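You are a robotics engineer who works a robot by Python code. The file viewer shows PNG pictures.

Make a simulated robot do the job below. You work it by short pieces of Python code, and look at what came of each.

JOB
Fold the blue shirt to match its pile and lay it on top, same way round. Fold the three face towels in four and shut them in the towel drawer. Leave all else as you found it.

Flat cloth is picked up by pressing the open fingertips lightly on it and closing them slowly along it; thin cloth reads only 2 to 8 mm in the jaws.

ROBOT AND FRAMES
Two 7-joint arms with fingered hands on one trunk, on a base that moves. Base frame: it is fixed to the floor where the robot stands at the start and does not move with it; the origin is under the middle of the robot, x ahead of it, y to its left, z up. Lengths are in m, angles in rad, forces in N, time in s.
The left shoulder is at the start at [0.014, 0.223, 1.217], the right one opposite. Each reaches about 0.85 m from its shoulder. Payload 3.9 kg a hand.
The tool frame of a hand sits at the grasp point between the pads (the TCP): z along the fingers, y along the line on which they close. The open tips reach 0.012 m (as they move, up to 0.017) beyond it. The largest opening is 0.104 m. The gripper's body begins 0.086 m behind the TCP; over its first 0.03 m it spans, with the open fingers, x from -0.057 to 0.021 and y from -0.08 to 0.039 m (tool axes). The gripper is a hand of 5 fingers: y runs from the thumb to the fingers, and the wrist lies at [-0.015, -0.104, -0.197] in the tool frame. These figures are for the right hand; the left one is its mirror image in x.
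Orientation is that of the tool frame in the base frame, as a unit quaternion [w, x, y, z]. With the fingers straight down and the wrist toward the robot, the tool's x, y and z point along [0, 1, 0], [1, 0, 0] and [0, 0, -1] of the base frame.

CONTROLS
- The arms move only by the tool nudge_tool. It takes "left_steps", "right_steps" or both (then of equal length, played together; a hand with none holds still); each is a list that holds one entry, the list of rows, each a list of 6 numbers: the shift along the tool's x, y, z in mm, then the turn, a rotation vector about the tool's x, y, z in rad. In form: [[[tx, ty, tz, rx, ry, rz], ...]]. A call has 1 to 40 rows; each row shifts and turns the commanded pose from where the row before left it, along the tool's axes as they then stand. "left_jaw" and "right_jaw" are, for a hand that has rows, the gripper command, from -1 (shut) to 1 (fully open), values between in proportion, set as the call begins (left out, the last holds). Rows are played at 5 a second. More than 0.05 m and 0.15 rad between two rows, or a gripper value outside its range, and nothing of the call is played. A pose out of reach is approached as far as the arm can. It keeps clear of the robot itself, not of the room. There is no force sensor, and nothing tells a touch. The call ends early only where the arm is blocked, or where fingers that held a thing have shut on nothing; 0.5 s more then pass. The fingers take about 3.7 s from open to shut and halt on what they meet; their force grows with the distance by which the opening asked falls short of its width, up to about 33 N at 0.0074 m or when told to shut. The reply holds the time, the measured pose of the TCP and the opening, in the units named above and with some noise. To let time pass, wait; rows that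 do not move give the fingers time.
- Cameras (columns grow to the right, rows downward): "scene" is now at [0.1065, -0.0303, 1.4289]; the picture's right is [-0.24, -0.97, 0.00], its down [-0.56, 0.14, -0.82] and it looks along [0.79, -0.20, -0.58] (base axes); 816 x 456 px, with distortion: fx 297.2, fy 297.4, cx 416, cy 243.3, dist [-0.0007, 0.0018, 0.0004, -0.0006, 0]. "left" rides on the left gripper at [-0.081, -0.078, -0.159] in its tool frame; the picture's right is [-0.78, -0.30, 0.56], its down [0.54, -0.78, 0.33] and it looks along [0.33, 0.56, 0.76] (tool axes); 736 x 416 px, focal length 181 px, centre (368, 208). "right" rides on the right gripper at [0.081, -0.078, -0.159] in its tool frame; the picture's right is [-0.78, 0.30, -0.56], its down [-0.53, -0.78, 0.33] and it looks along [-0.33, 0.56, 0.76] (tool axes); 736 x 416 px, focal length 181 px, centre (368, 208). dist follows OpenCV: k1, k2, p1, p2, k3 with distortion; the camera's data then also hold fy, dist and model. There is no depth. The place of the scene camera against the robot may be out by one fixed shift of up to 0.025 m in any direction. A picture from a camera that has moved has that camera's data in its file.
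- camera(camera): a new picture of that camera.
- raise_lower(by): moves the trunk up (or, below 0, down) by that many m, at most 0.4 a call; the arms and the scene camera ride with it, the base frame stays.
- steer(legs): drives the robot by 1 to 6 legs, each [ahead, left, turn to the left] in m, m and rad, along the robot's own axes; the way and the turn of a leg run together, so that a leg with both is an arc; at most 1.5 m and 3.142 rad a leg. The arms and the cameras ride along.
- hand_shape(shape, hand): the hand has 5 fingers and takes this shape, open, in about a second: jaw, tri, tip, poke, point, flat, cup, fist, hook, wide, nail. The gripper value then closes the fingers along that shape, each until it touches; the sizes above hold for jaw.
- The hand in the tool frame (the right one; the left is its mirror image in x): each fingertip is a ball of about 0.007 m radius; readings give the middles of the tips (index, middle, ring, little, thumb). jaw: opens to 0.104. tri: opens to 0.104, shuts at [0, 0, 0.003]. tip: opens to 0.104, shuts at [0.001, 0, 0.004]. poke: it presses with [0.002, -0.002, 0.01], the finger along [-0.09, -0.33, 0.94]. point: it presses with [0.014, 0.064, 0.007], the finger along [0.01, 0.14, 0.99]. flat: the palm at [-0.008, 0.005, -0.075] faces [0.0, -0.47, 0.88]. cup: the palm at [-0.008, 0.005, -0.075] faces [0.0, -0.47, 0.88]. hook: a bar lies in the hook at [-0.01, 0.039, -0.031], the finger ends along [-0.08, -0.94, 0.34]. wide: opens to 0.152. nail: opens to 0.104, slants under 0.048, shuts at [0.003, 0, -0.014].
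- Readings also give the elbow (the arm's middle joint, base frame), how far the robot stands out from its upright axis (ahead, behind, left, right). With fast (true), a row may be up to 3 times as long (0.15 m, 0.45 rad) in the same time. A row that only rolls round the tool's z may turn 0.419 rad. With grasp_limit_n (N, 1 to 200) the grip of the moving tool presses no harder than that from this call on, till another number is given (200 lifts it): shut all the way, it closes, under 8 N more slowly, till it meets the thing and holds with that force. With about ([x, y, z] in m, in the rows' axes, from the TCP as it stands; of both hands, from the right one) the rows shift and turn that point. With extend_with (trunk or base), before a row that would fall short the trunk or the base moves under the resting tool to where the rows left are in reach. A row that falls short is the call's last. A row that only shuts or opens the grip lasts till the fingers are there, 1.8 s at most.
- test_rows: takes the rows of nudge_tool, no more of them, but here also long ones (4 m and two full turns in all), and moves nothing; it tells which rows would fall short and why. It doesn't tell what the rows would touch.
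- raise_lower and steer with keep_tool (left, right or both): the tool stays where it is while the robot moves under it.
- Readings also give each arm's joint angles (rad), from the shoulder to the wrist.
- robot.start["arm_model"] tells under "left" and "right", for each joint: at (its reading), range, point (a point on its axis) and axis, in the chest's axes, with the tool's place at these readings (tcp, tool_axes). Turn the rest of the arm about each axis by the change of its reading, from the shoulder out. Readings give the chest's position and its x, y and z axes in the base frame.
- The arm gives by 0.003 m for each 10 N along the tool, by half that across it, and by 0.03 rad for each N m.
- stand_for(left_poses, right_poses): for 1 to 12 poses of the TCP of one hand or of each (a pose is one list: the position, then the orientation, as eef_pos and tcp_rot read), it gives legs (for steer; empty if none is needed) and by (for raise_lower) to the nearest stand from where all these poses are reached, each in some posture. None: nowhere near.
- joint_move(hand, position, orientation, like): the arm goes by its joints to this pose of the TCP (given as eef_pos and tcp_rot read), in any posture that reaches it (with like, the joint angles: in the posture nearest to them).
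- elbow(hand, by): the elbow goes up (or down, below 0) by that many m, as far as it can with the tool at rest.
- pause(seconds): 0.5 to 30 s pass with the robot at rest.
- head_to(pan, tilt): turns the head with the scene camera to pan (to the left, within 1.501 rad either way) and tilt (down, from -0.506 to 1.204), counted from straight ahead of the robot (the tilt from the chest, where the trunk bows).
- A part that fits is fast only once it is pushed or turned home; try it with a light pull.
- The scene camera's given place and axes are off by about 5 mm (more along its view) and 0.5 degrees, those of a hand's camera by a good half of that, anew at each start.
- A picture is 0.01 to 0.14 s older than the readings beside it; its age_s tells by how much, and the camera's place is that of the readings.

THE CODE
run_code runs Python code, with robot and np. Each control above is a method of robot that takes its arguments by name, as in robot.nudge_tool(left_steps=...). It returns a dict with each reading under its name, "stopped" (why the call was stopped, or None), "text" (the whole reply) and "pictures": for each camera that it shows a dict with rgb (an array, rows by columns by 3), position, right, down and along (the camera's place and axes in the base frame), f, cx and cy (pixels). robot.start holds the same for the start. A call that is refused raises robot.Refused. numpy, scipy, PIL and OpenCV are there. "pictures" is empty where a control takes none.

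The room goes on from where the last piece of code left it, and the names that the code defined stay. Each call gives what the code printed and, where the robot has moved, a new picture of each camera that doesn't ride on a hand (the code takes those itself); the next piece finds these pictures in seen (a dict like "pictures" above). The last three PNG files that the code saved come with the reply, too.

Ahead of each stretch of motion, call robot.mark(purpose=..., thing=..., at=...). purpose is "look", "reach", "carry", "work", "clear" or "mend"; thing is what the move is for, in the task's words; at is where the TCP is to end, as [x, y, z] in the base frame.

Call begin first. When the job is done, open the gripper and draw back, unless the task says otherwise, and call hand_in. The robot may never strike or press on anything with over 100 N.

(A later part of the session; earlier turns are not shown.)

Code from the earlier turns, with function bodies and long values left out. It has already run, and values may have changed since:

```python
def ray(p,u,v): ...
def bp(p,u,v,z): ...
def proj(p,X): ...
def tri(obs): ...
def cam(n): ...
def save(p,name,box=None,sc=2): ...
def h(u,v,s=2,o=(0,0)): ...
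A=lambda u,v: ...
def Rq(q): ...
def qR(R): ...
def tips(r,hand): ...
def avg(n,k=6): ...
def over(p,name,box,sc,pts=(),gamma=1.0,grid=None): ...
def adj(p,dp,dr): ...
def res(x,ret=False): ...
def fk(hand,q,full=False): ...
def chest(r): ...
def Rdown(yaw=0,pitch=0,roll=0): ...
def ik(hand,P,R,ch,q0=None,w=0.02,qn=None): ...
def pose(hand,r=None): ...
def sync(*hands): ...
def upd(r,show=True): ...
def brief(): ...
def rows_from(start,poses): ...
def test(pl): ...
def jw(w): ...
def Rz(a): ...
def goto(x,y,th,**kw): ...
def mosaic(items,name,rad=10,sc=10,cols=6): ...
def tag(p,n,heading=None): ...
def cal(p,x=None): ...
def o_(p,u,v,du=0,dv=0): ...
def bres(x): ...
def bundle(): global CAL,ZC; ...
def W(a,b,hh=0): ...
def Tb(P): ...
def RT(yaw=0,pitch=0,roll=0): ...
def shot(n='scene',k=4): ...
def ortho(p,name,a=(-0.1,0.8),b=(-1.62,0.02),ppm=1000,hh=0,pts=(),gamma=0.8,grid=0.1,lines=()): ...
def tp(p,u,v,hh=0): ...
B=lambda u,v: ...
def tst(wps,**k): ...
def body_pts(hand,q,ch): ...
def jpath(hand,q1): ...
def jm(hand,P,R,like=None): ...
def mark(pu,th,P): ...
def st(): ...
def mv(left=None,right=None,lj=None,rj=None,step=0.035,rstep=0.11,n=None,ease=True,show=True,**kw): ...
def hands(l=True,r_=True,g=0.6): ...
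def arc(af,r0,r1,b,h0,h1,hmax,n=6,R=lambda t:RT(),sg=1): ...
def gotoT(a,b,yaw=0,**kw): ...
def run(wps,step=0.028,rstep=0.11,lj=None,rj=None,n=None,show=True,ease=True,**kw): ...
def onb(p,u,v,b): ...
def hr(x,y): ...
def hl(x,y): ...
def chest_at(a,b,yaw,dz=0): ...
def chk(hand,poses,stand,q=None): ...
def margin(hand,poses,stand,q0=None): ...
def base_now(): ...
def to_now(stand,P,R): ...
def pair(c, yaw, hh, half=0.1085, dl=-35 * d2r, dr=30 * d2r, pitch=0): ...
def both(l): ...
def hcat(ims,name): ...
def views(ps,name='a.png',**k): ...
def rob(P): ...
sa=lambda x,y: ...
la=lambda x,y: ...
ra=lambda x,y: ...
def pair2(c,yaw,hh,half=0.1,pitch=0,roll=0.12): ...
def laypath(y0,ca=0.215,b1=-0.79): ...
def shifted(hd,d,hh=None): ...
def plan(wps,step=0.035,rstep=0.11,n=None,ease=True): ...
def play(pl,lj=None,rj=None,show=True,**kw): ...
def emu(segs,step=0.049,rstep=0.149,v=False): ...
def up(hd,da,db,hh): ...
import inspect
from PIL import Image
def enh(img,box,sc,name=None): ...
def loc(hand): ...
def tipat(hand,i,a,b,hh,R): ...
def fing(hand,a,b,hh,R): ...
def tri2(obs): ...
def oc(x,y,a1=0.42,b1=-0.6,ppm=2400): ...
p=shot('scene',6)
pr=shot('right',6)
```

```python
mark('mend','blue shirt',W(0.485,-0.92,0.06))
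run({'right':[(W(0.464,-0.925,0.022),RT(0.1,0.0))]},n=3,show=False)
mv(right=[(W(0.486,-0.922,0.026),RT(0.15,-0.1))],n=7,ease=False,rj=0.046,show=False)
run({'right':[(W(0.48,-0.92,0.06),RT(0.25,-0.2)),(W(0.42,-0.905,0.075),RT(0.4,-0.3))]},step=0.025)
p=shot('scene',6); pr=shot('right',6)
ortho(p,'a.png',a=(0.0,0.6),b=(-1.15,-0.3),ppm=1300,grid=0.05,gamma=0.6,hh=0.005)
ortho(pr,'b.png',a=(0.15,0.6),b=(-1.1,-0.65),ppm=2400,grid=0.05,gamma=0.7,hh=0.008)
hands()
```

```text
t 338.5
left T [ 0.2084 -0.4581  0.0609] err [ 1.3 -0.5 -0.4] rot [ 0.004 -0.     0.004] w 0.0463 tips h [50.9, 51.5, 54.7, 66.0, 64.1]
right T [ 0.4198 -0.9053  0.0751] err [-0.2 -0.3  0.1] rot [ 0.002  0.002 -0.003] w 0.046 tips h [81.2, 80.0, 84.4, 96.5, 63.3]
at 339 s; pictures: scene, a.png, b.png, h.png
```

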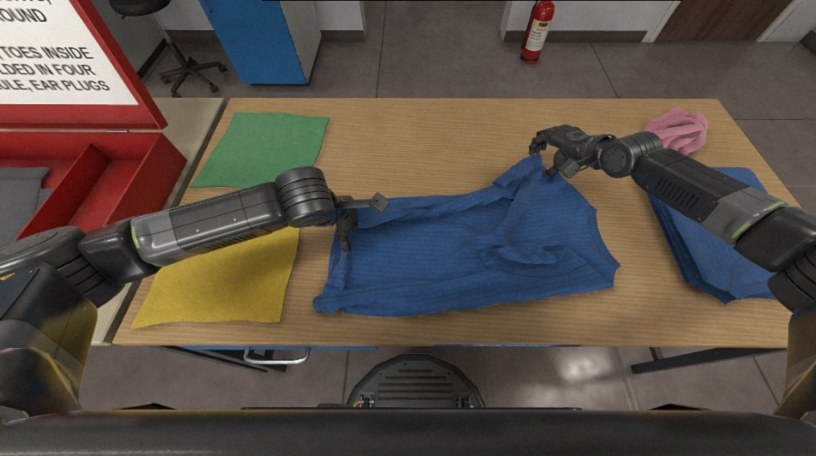

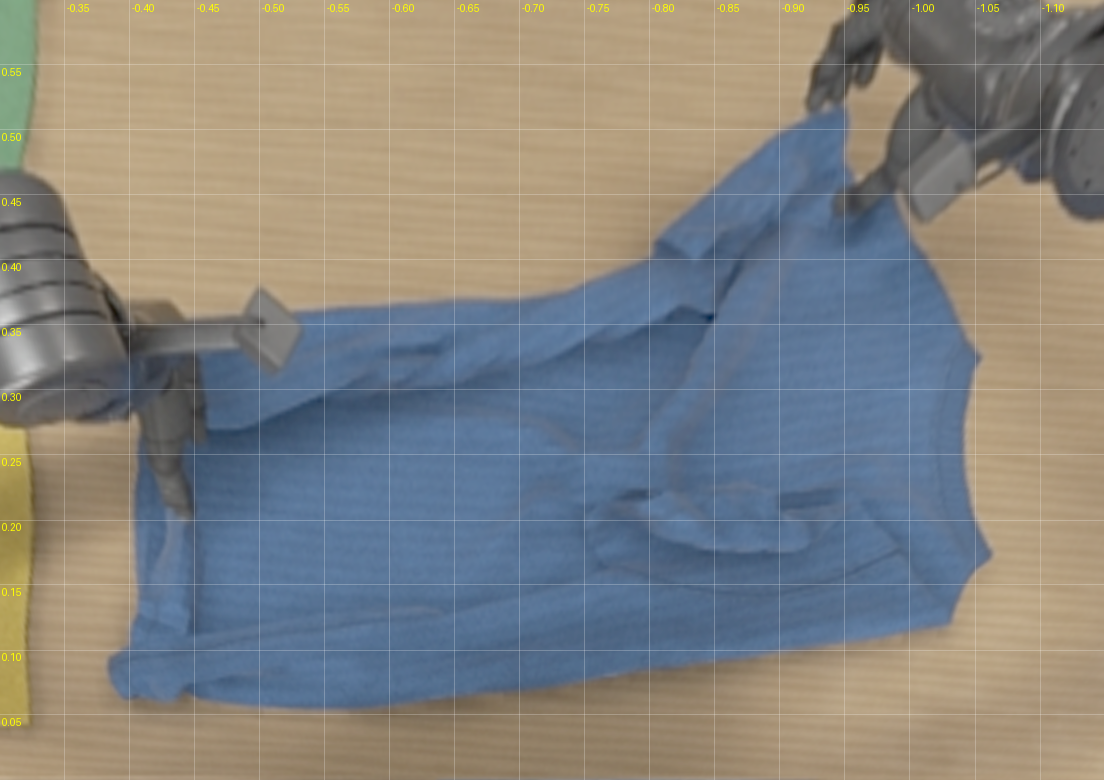

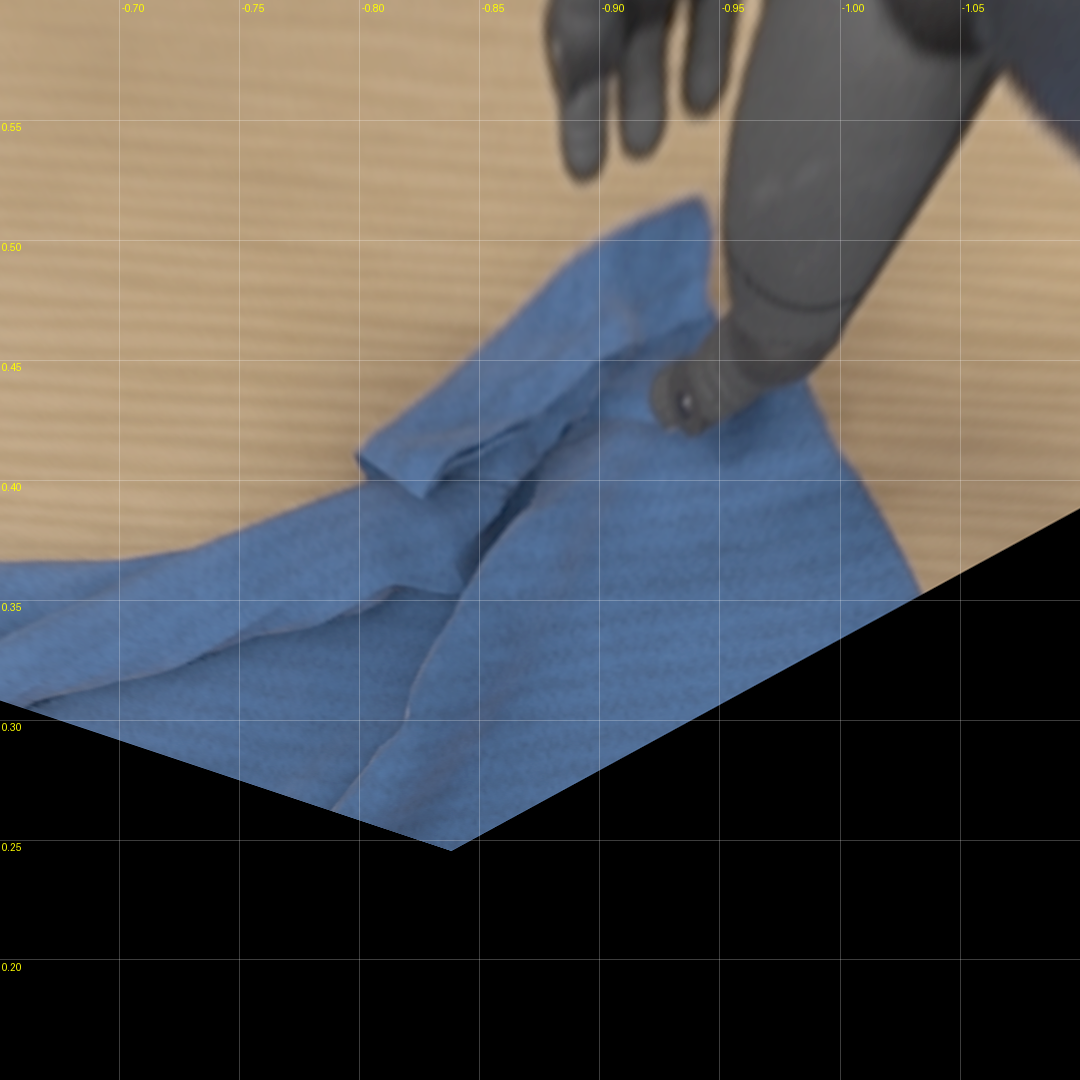

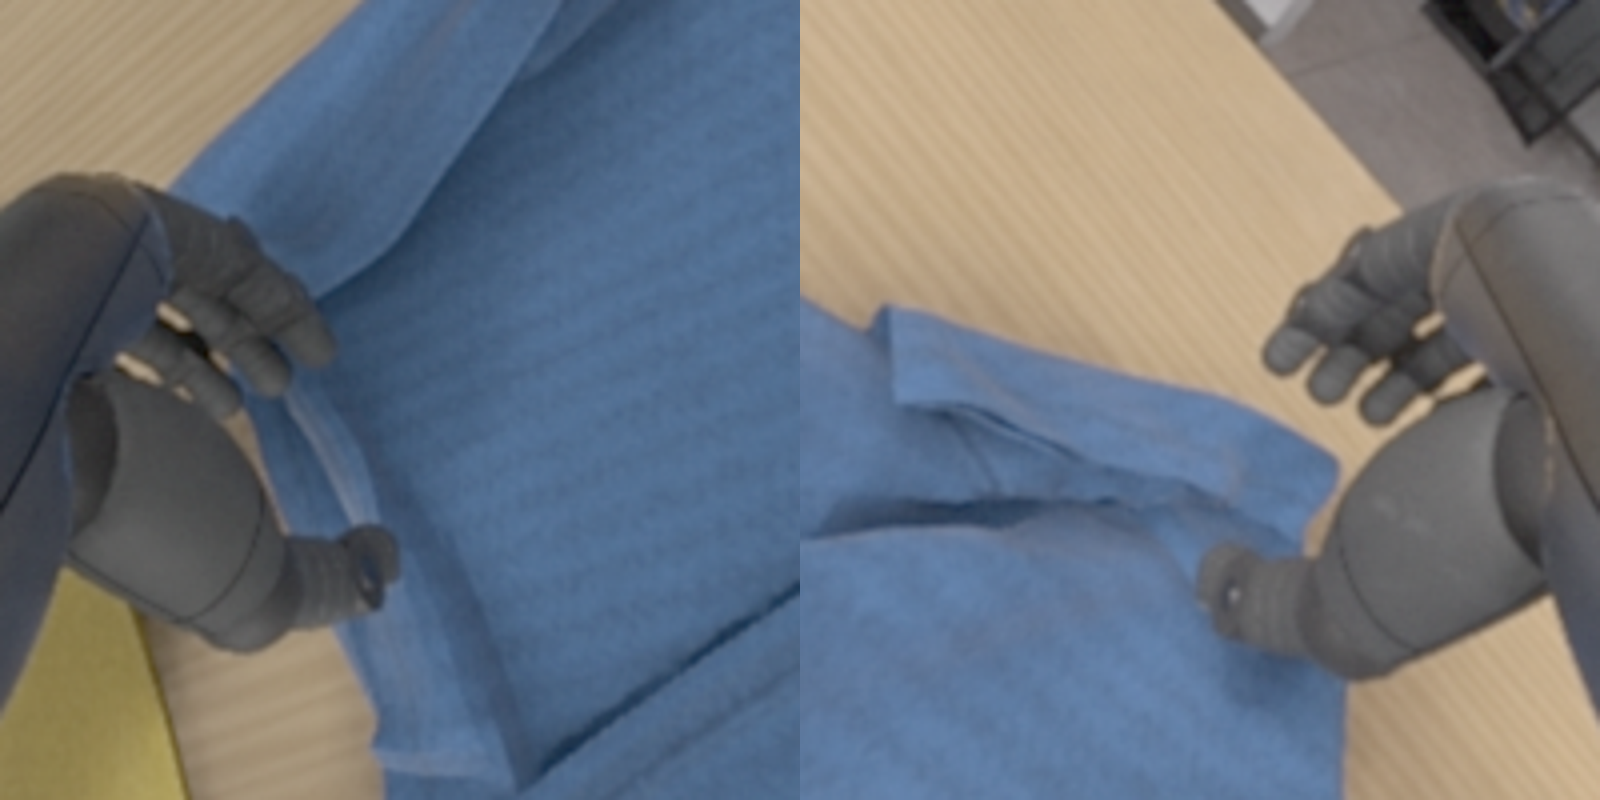

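```python
mark('mend','blue shirt',W(0.28,-1.04,0.007))
run({'left':[(W(0.215,-0.47,0.05),RT(0,0.1)),(W(0.225,-0.485,0.03),RT(0,0.0)),(W(0.225,-0.485,0.0065),RT(0,0))],
     'right':[(W(0.34,-0.965,0.06),RT(0.15,-0.1)),(W(0.305,-0.985,0.03),RT(0,0)),(W(0.305,-0.985,0.0068),RT(0,0))]},step=0.02,lj=0.07,rj=0.095,show=False)
run({'right':[(W(0.28,-1.04,0.0068),RT(-0.05,0))]},step=0.012)
p=shot('scene',6); pr=shot('right',6)
ortho(p,'a.png',a=(0.0,0.6),b=(-1.15,-0.3),ppm=1300,grid=0.05,gamma=0.6,hh=0.005)
ortho(pr,'b.png',a=(0.1,0.55),b=(-1.1,-0.65),ppm=2400,grid=0.05,gamma=0.7,hh=0.008)
```

```text
t 343.9
left T [ 0.2271 -0.4861  0.0094] err [ 2.1 -1.1  2.9] rot [-0.003 -0.008 -0.001] w 0.0416 tips h [6.0, 6.6, 9.8, 21.6, 7.0]
right T [ 0.2807 -1.0398  0.0089] err [0.7 0.2 2.1] rot [ 0.001 -0.016  0.005] w 0.092 tips h [6.7, 6.2, 9.1, 26.7, 5.2]
at 345 s; pictures: scene, a.png, b.png
```

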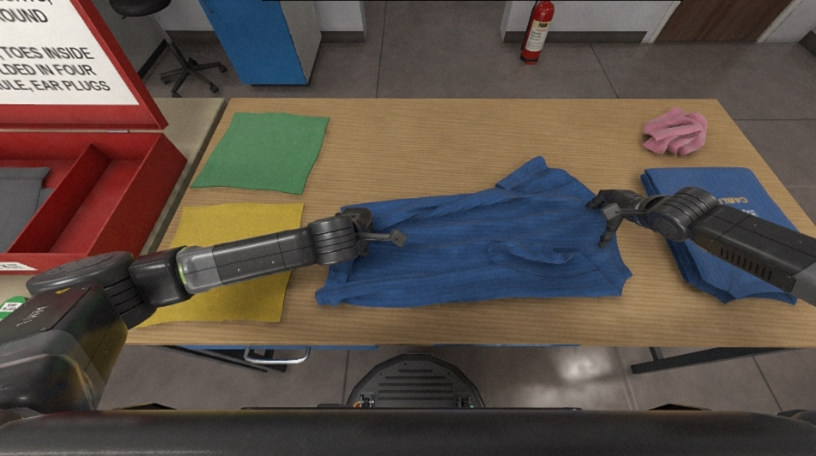

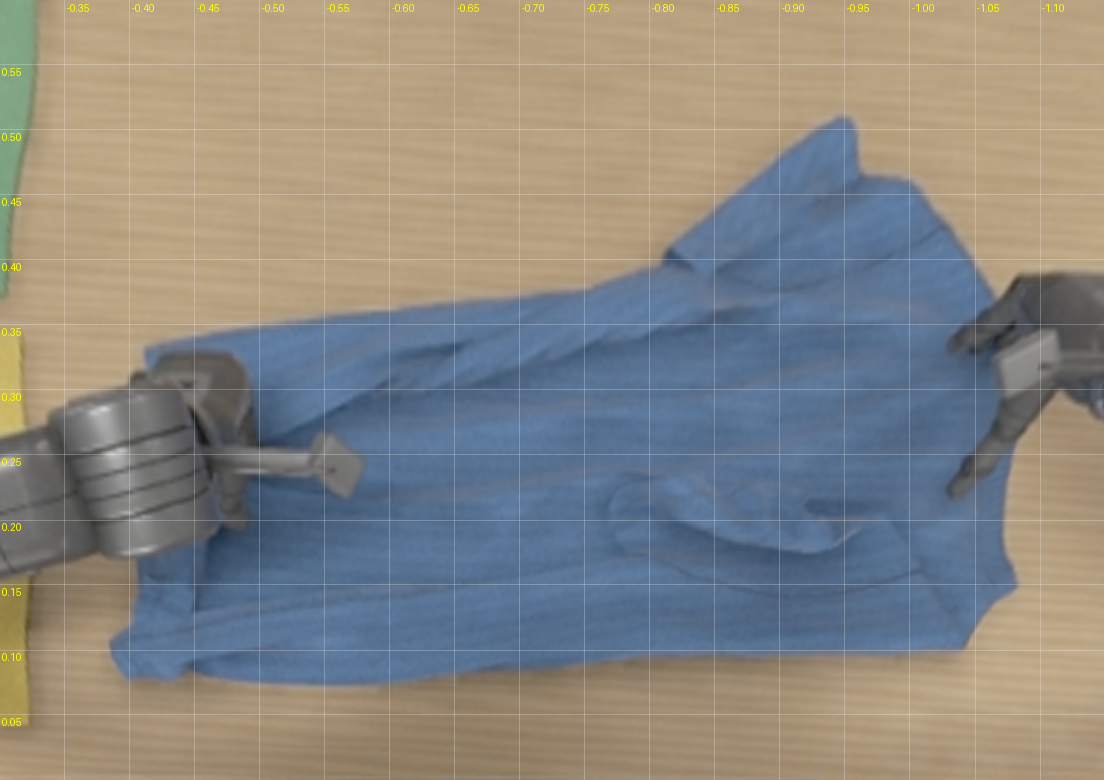

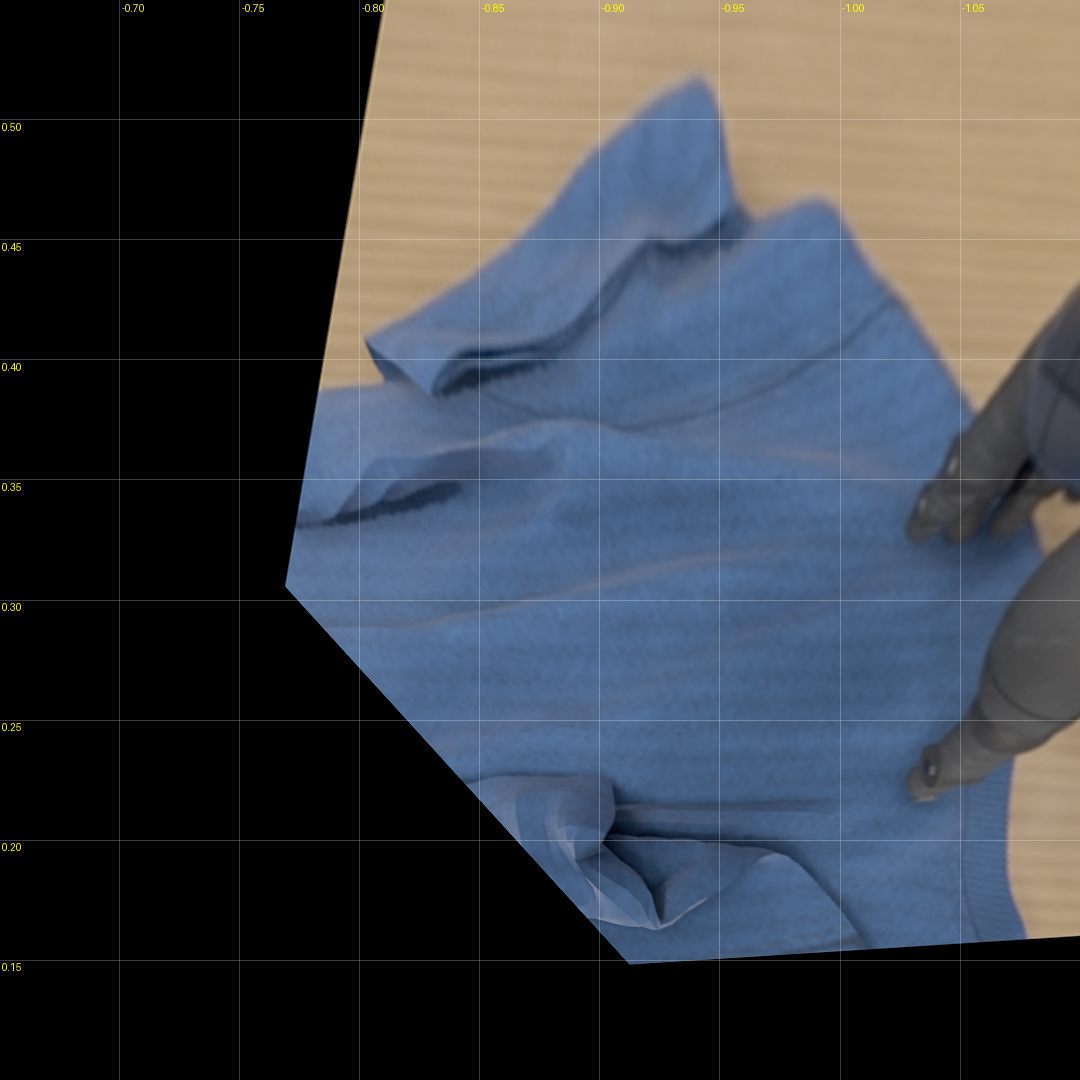

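```python
mark('mend','blue shirt',W(0.2,-0.90,0.075))
run({'left':[(W(0.225,-0.485,0.0088),RT(0,0)),(W(0.225,-0.485,0.0092),RT(0,0))],'right':[(W(0.27,-1.02,0.05),RT(0,0)),(W(0.205,-0.90,0.075),RT(0,0))]},step=0.02,lj=0.076,rj=0.05)
p=shot('scene',8); pr=shot('right',8)
ortho(p,'a.png',a=(0.0,0.6),b=(-1.15,-0.3),ppm=1300,grid=0.05,gamma=0.6,hh=0.005)
ortho(pr,'b.png',a=(0.08,0.32),b=(-1.02,-0.72),ppm=4000,grid=0.02,gamma=0.7,hh=0.02)
enh(pr['rgb'],(180,150,430,350),6,'c.png');
```

```text
t 347.9
left T [ 0.2258 -0.4859  0.0099] err [ 0.8 -0.9  0.7] rot [-0.    -0.006 -0.001] w 0.0497 tips h [7.0, 6.2, 10.0, 21.9, 6.9]
right T [ 0.2042 -0.9004  0.0743] err [-0.8 -0.4 -0.7] rot [ 0.001 -0.004  0.   ] w 0.0499 tips h [70.4, 70.5, 73.3, 86.3, 71.8]
at 348 s; pictures: scene, a.png, b.png, c.png
```

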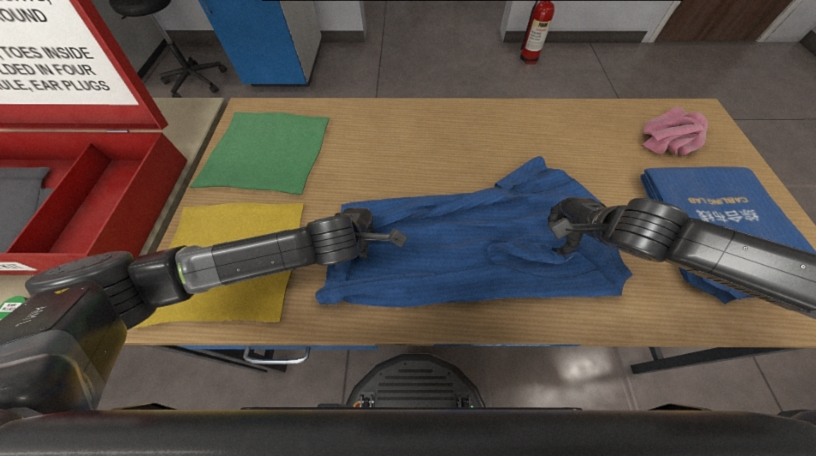

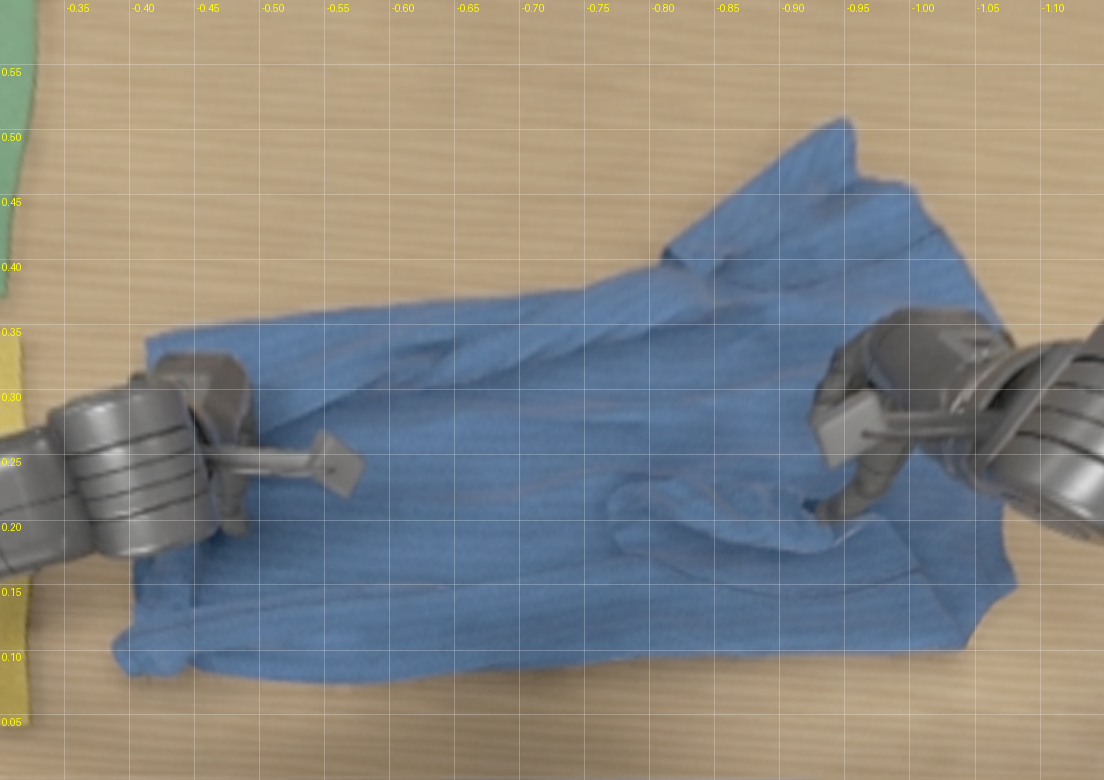

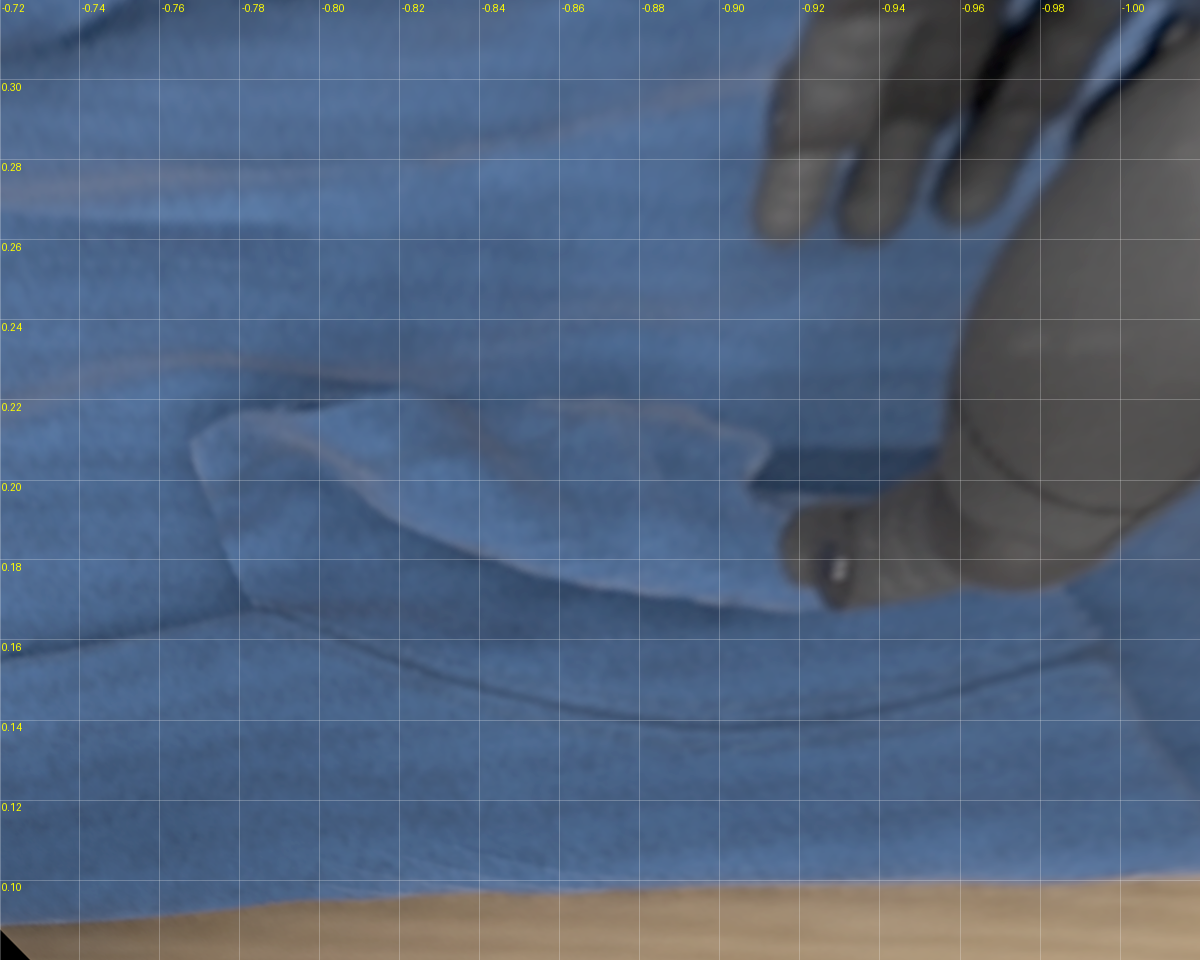

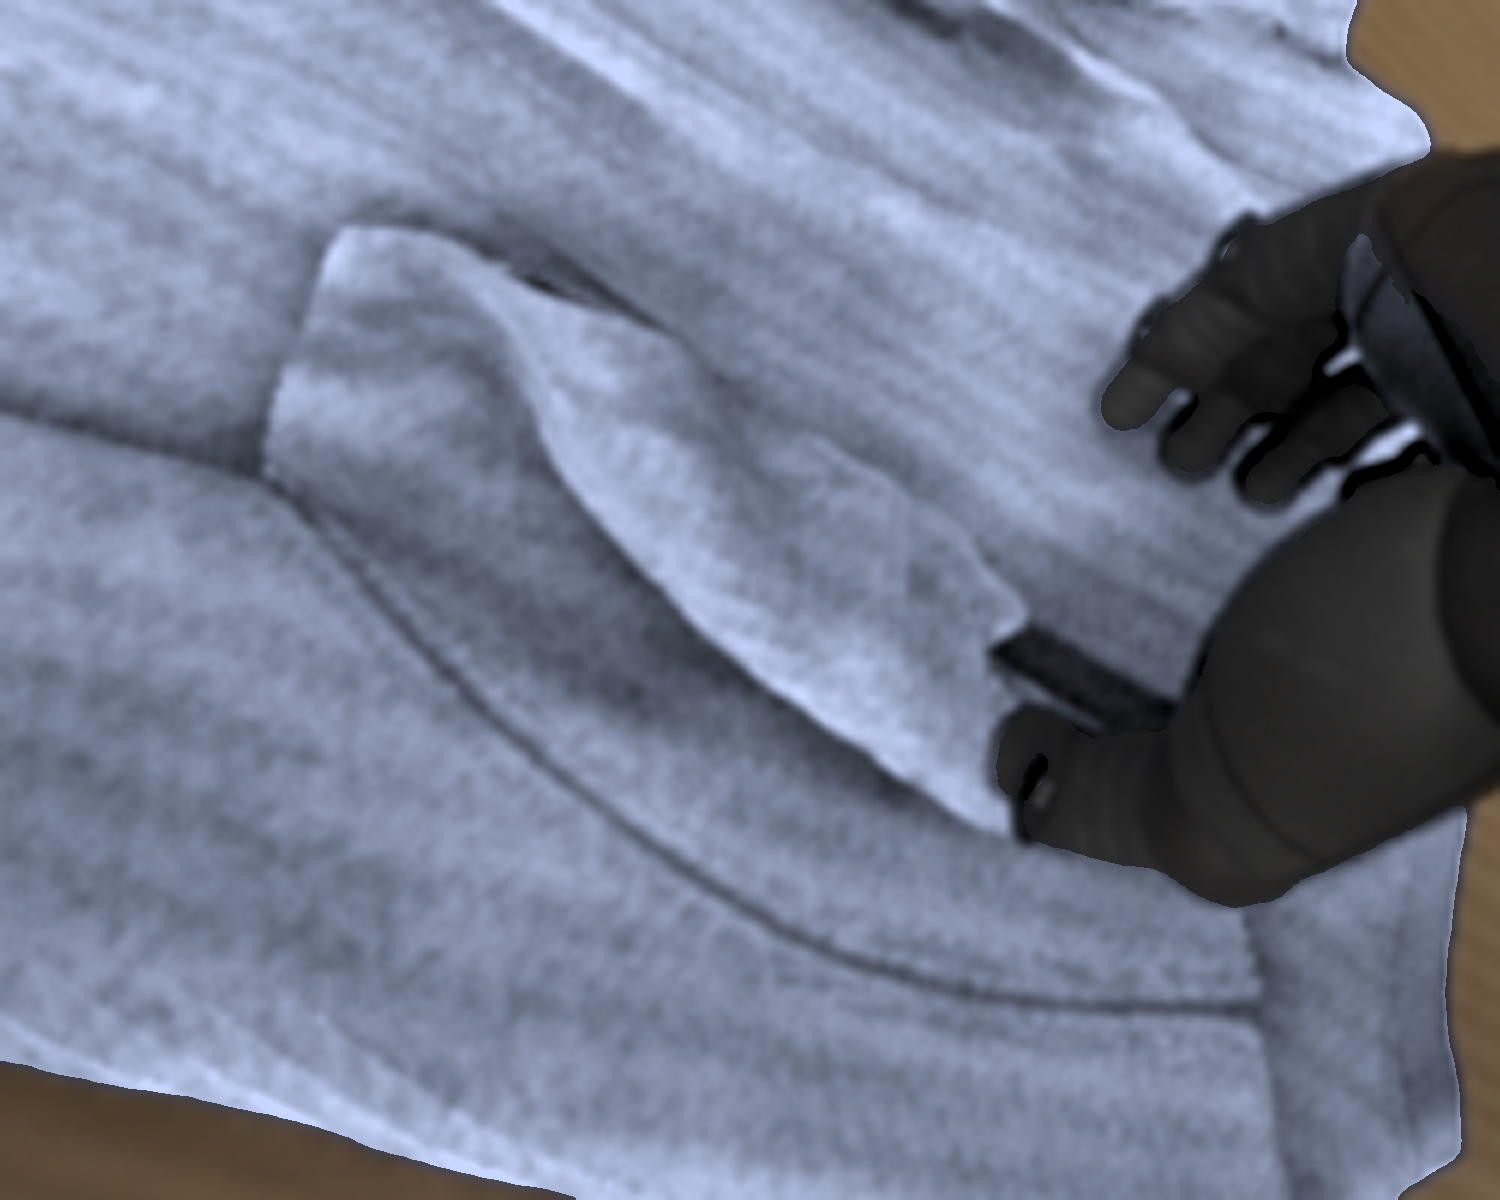

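```python
mark('mend','blue shirt',W(0.192,-0.88,0.022))
run({'left':[(W(0.225,-0.48,0.03),RT(0,0)),(W(0.22,-0.42,0.08),RT(-0.4,0))],'right':[(W(0.194,-0.883,0.045),RT(0,0)),(W(0.192,-0.88,0.022),RT(0,0))]},step=0.02,lj=0.05,rj=0.054,show=False)
mv(right=[(W(0.194,-0.88,0.022),RT(0,0))],n=9,ease=False,rj=0,show=False)
hands(); Image.open('h.png').save('h0.png')
mark('mend','blue shirt',W(0.25,-0.872,0.028))
run({'right':[(W(0.21,-0.878,0.045),RT(0,0.05)),(W(0.24,-0.874,0.04),RT(0,0.15)),(W(0.25,-0.872,0.028),RT(0,0.25))]},step=0.012)
p=shot('scene',6); pr=shot('right',6)
ortho(p,'a.png',a=(0.0,0.6),b=(-1.15,-0.3),ppm=1300,grid=0.05,gamma=0.6,hh=0.005)
hands()
```

```text
t 357.1
left T [ 0.221  -0.4202  0.0807] err [ 1.  -0.2  0.7] rot [ 0.    -0.004  0.003] w 0.0499 tips h [77.7, 76.4, 80.5, 92.8, 78.7]
right T [ 0.2502 -0.8717  0.0279] err [ 0.2  0.3 -0.1] rot [ 0.001 -0.    -0.001] w 0.0 tips h [22.2, 22.8, 28.5, 38.9, 26.6]
at 357 s; pictures: scene, h0.png, a.png, h.png
```

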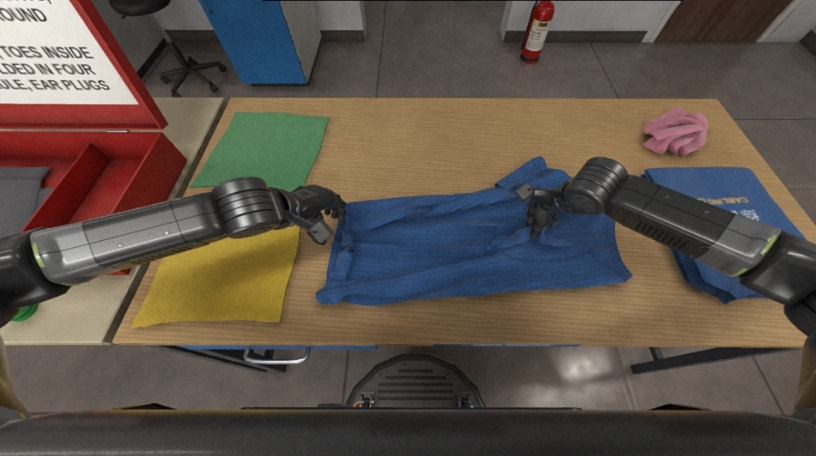

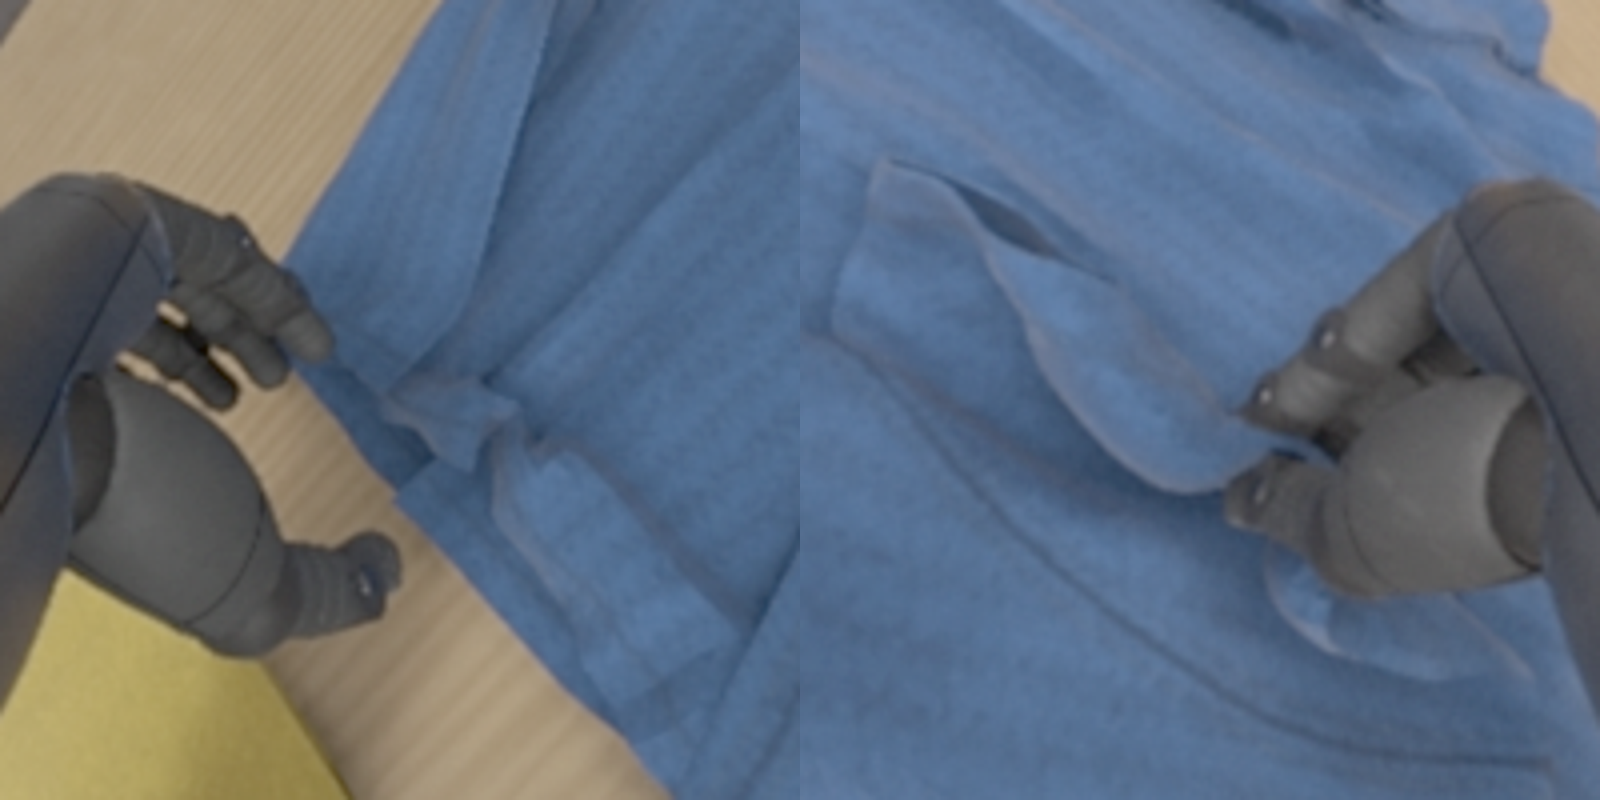

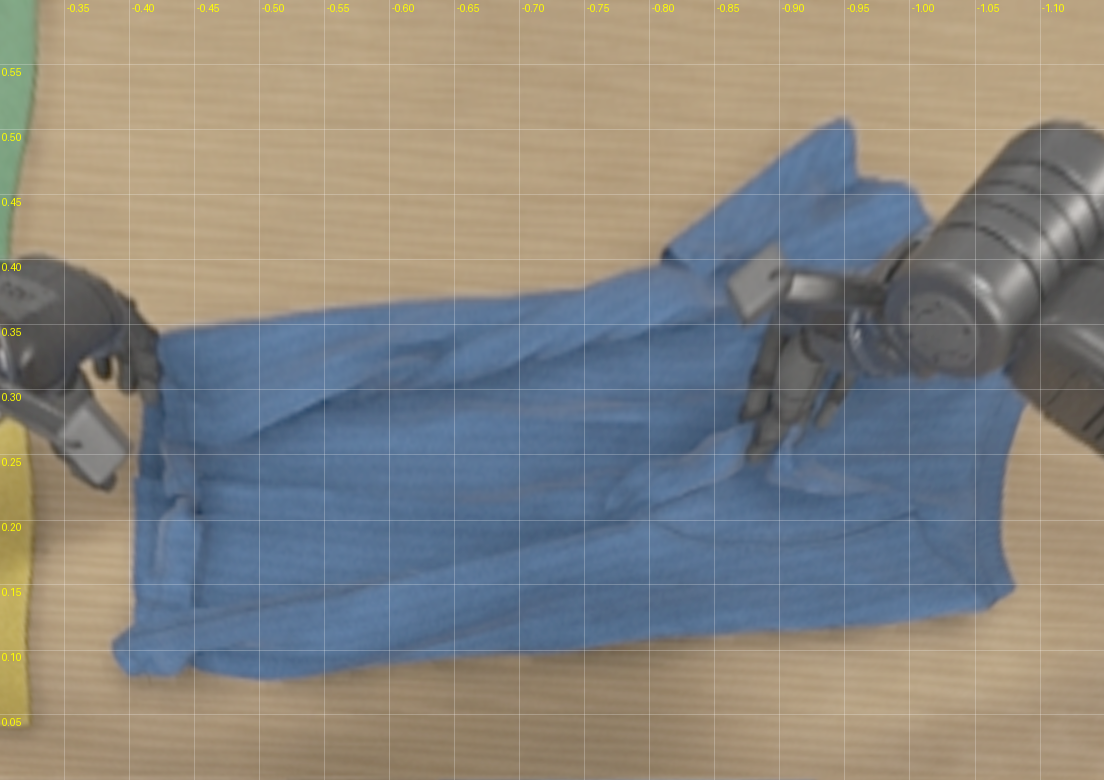

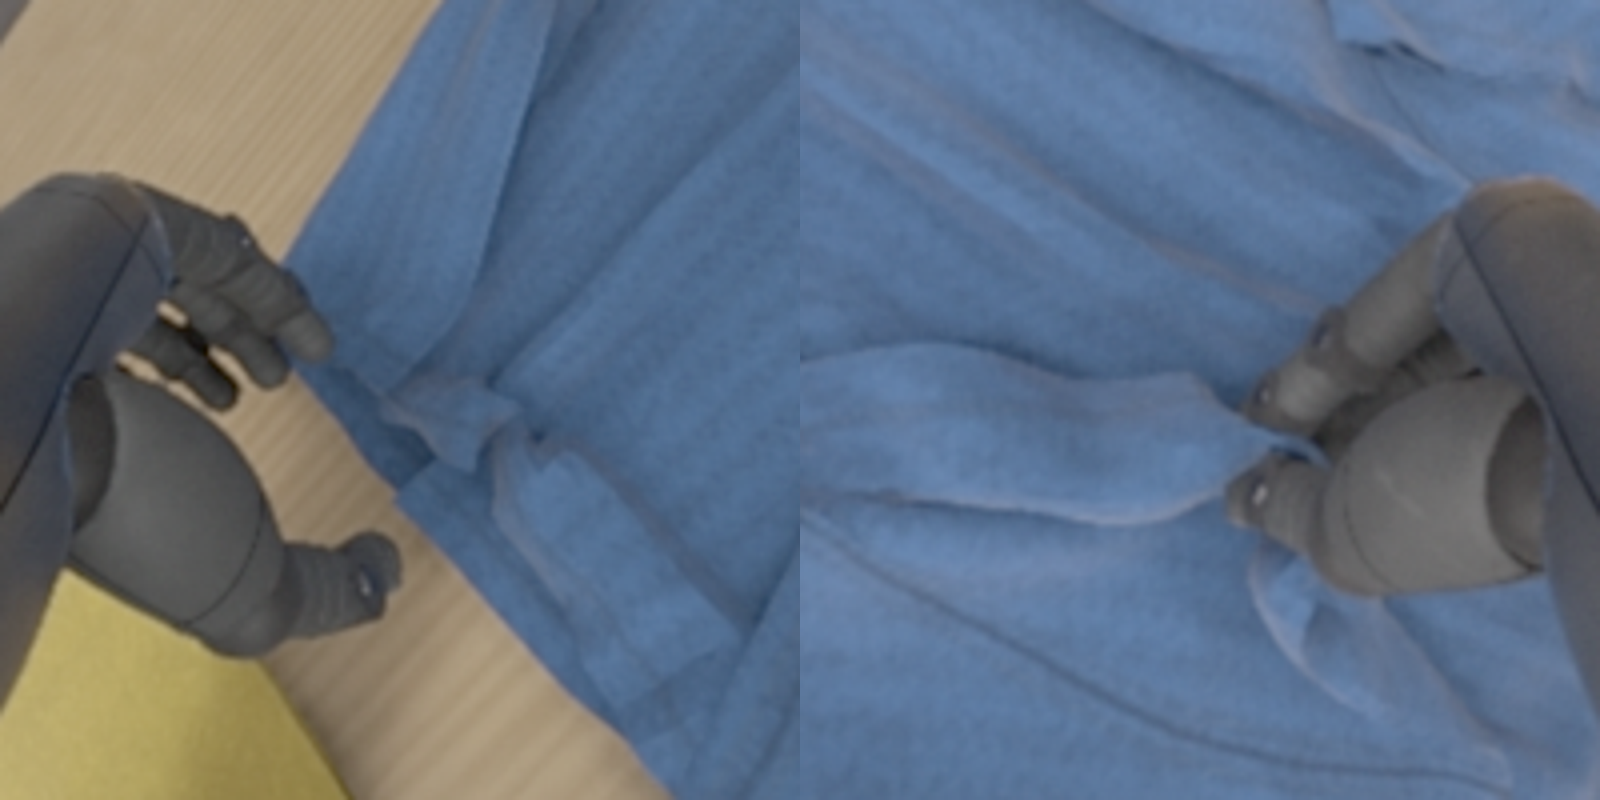

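```python
mark('mend','blue shirt',W(0.103,-0.425,0.013))
run({'left':[(W(0.13,-0.425,0.055),RT(-0.1,0)),(W(0.103,-0.425,0.035),RT(0,0)),(W(0.103,-0.425,0.0135),RT(0,0))]},step=0.02,lj=0.062,show=False)
hands(); Image.open('h.png').save('h0.png')
mv(left=[(W(0.103,-0.425,0.0135),RT(0,0))],n=10,ease=False,lj=0,show=False)
hands()
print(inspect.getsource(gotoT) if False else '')
```

```text
at 370 s; pictures: scene, h0.png, h.png
```

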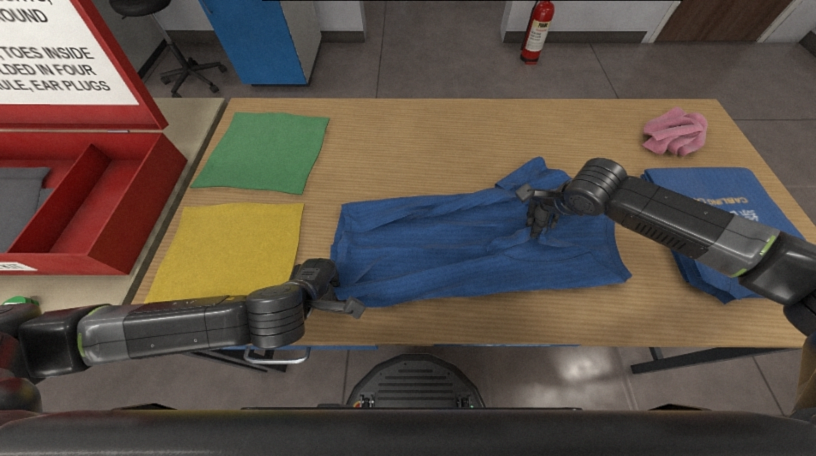

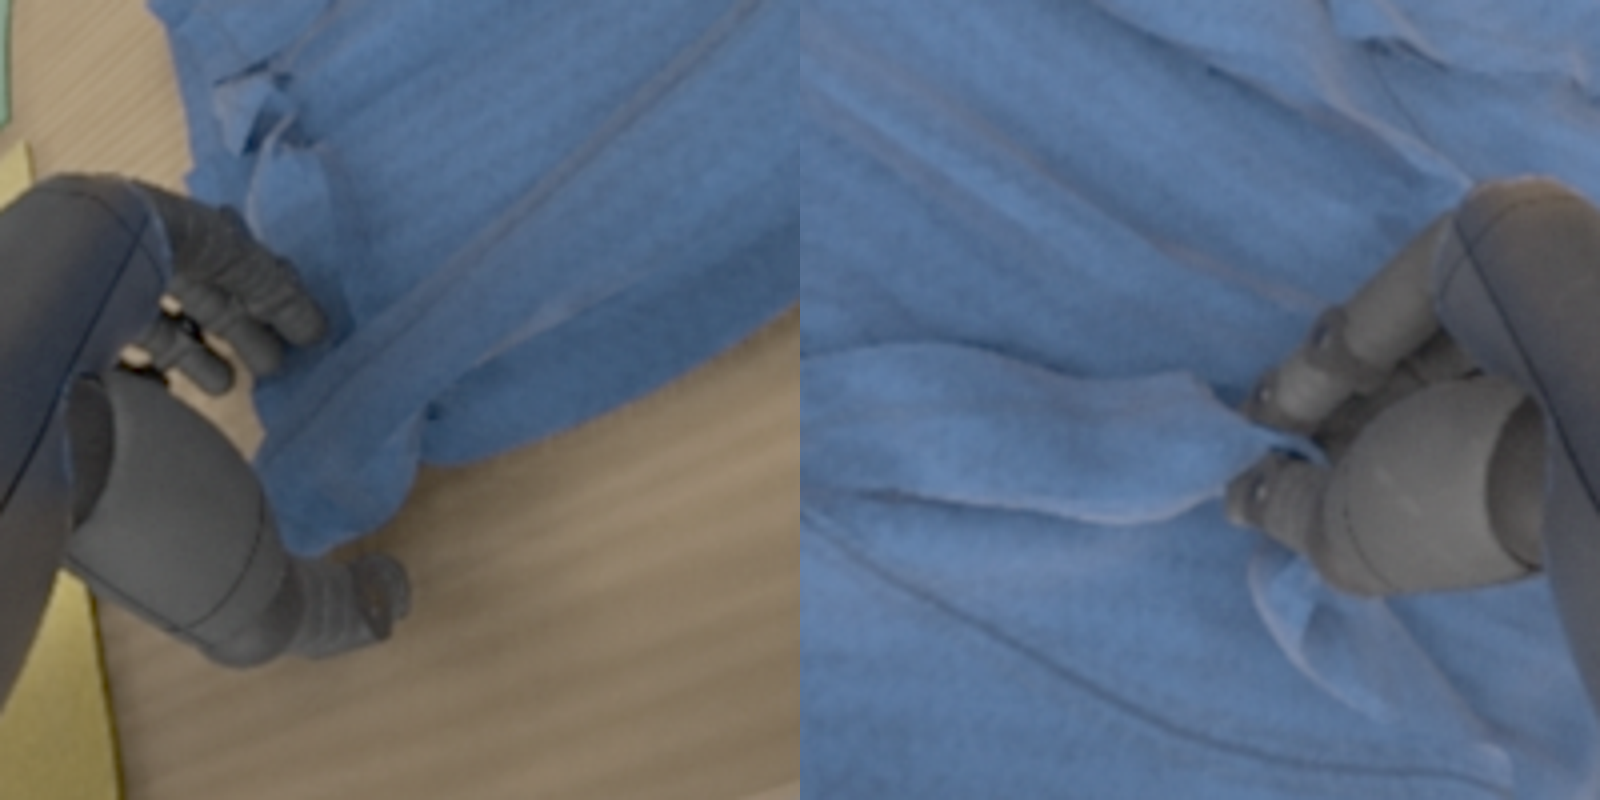

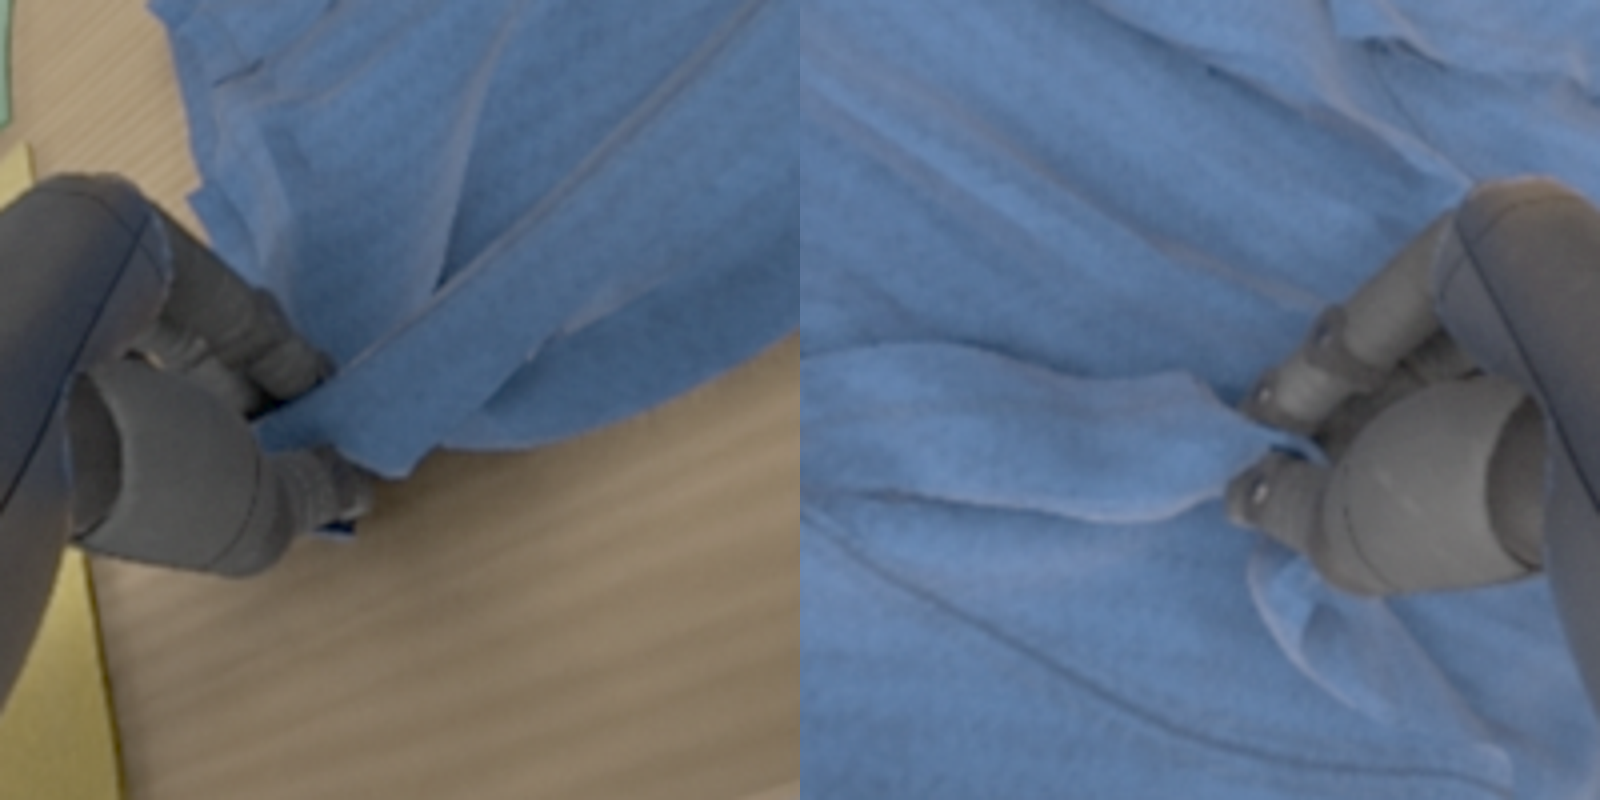

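```python
mark('mend','blue shirt',W(-0.11,-0.90,0.02))
gotoT(-0.36,-0.62,0,keep_tool='both'); sync()
wl=[(W(0.10,-0.425,0.035),RT(0,0)),(W(0.085,-0.425,0.045),RT(0,0)),(W(0.055,-0.422,0.04),RT(0,-0.05)),(W(0.01,-0.42,0.03),RT(0,-0.15)),(W(-0.035,-0.42,0.02),RT(0,-0.25))]
wr=[(W(0.20,-0.88,0.095),RT(0,0.15)),(W(0.115,-0.89,0.125),RT(0,0.05)),(W(0.02,-0.895,0.095),RT(0,-0.05)),(W(-0.06,-0.90,0.05),RT(0,-0.15)),(W(-0.115,-0.90,0.02),RT(0,-0.25))]
run({'left':wl,'right':wr},step=0.022)
p=shot('scene',6)
ortho(p,'a.png',a=(-0.2,0.5),b=(-1.15,-0.3),ppm=1300,grid=0.05,gamma=0.6,hh=0.005)
hands()
```

```text
t 374.4 stopped None base [0.2948, -0.7835, -0.064] chest [0.2714, -0.7833, 1.2175] out [0.67, 0.35, 0.52, 0.44]
  left [0.7703, -0.6192, 0.7974] w 0.0 err [0. 0. 0.] q [0.867, 0.838, -1.382, 1.861, 0.387, -1.096, 1.253] el [0.516, -0.345, 1.066]
  right [0.8895, -1.0739, 0.811] w 0.0 err [0. 0. 0.] q [1.077, 0.511, -1.175, 0.97, 0.965, -1.063, 0.459] el [0.548, -1.168, 1.081]
robot T [-0.3587 -0.6172] -0.004500000000000004
t 380.7
left T [-0.0354 -0.4202  0.0201] err [-0.4 -0.2  0.1] rot [0.002 0.003 0.001] w 0.0 tips h [16.4, 15.7, 19.2, 32.5, 13.0]
right T [-0.1152 -0.9002  0.0192] err [-0.2 -0.2 -0.8] rot [ 0.005  0.    -0.001] w 0.0 tips h [15.8, 15.0, 19.4, 31.0, 13.1]
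at 381 s; pictures: scene, a.png, h.png
```

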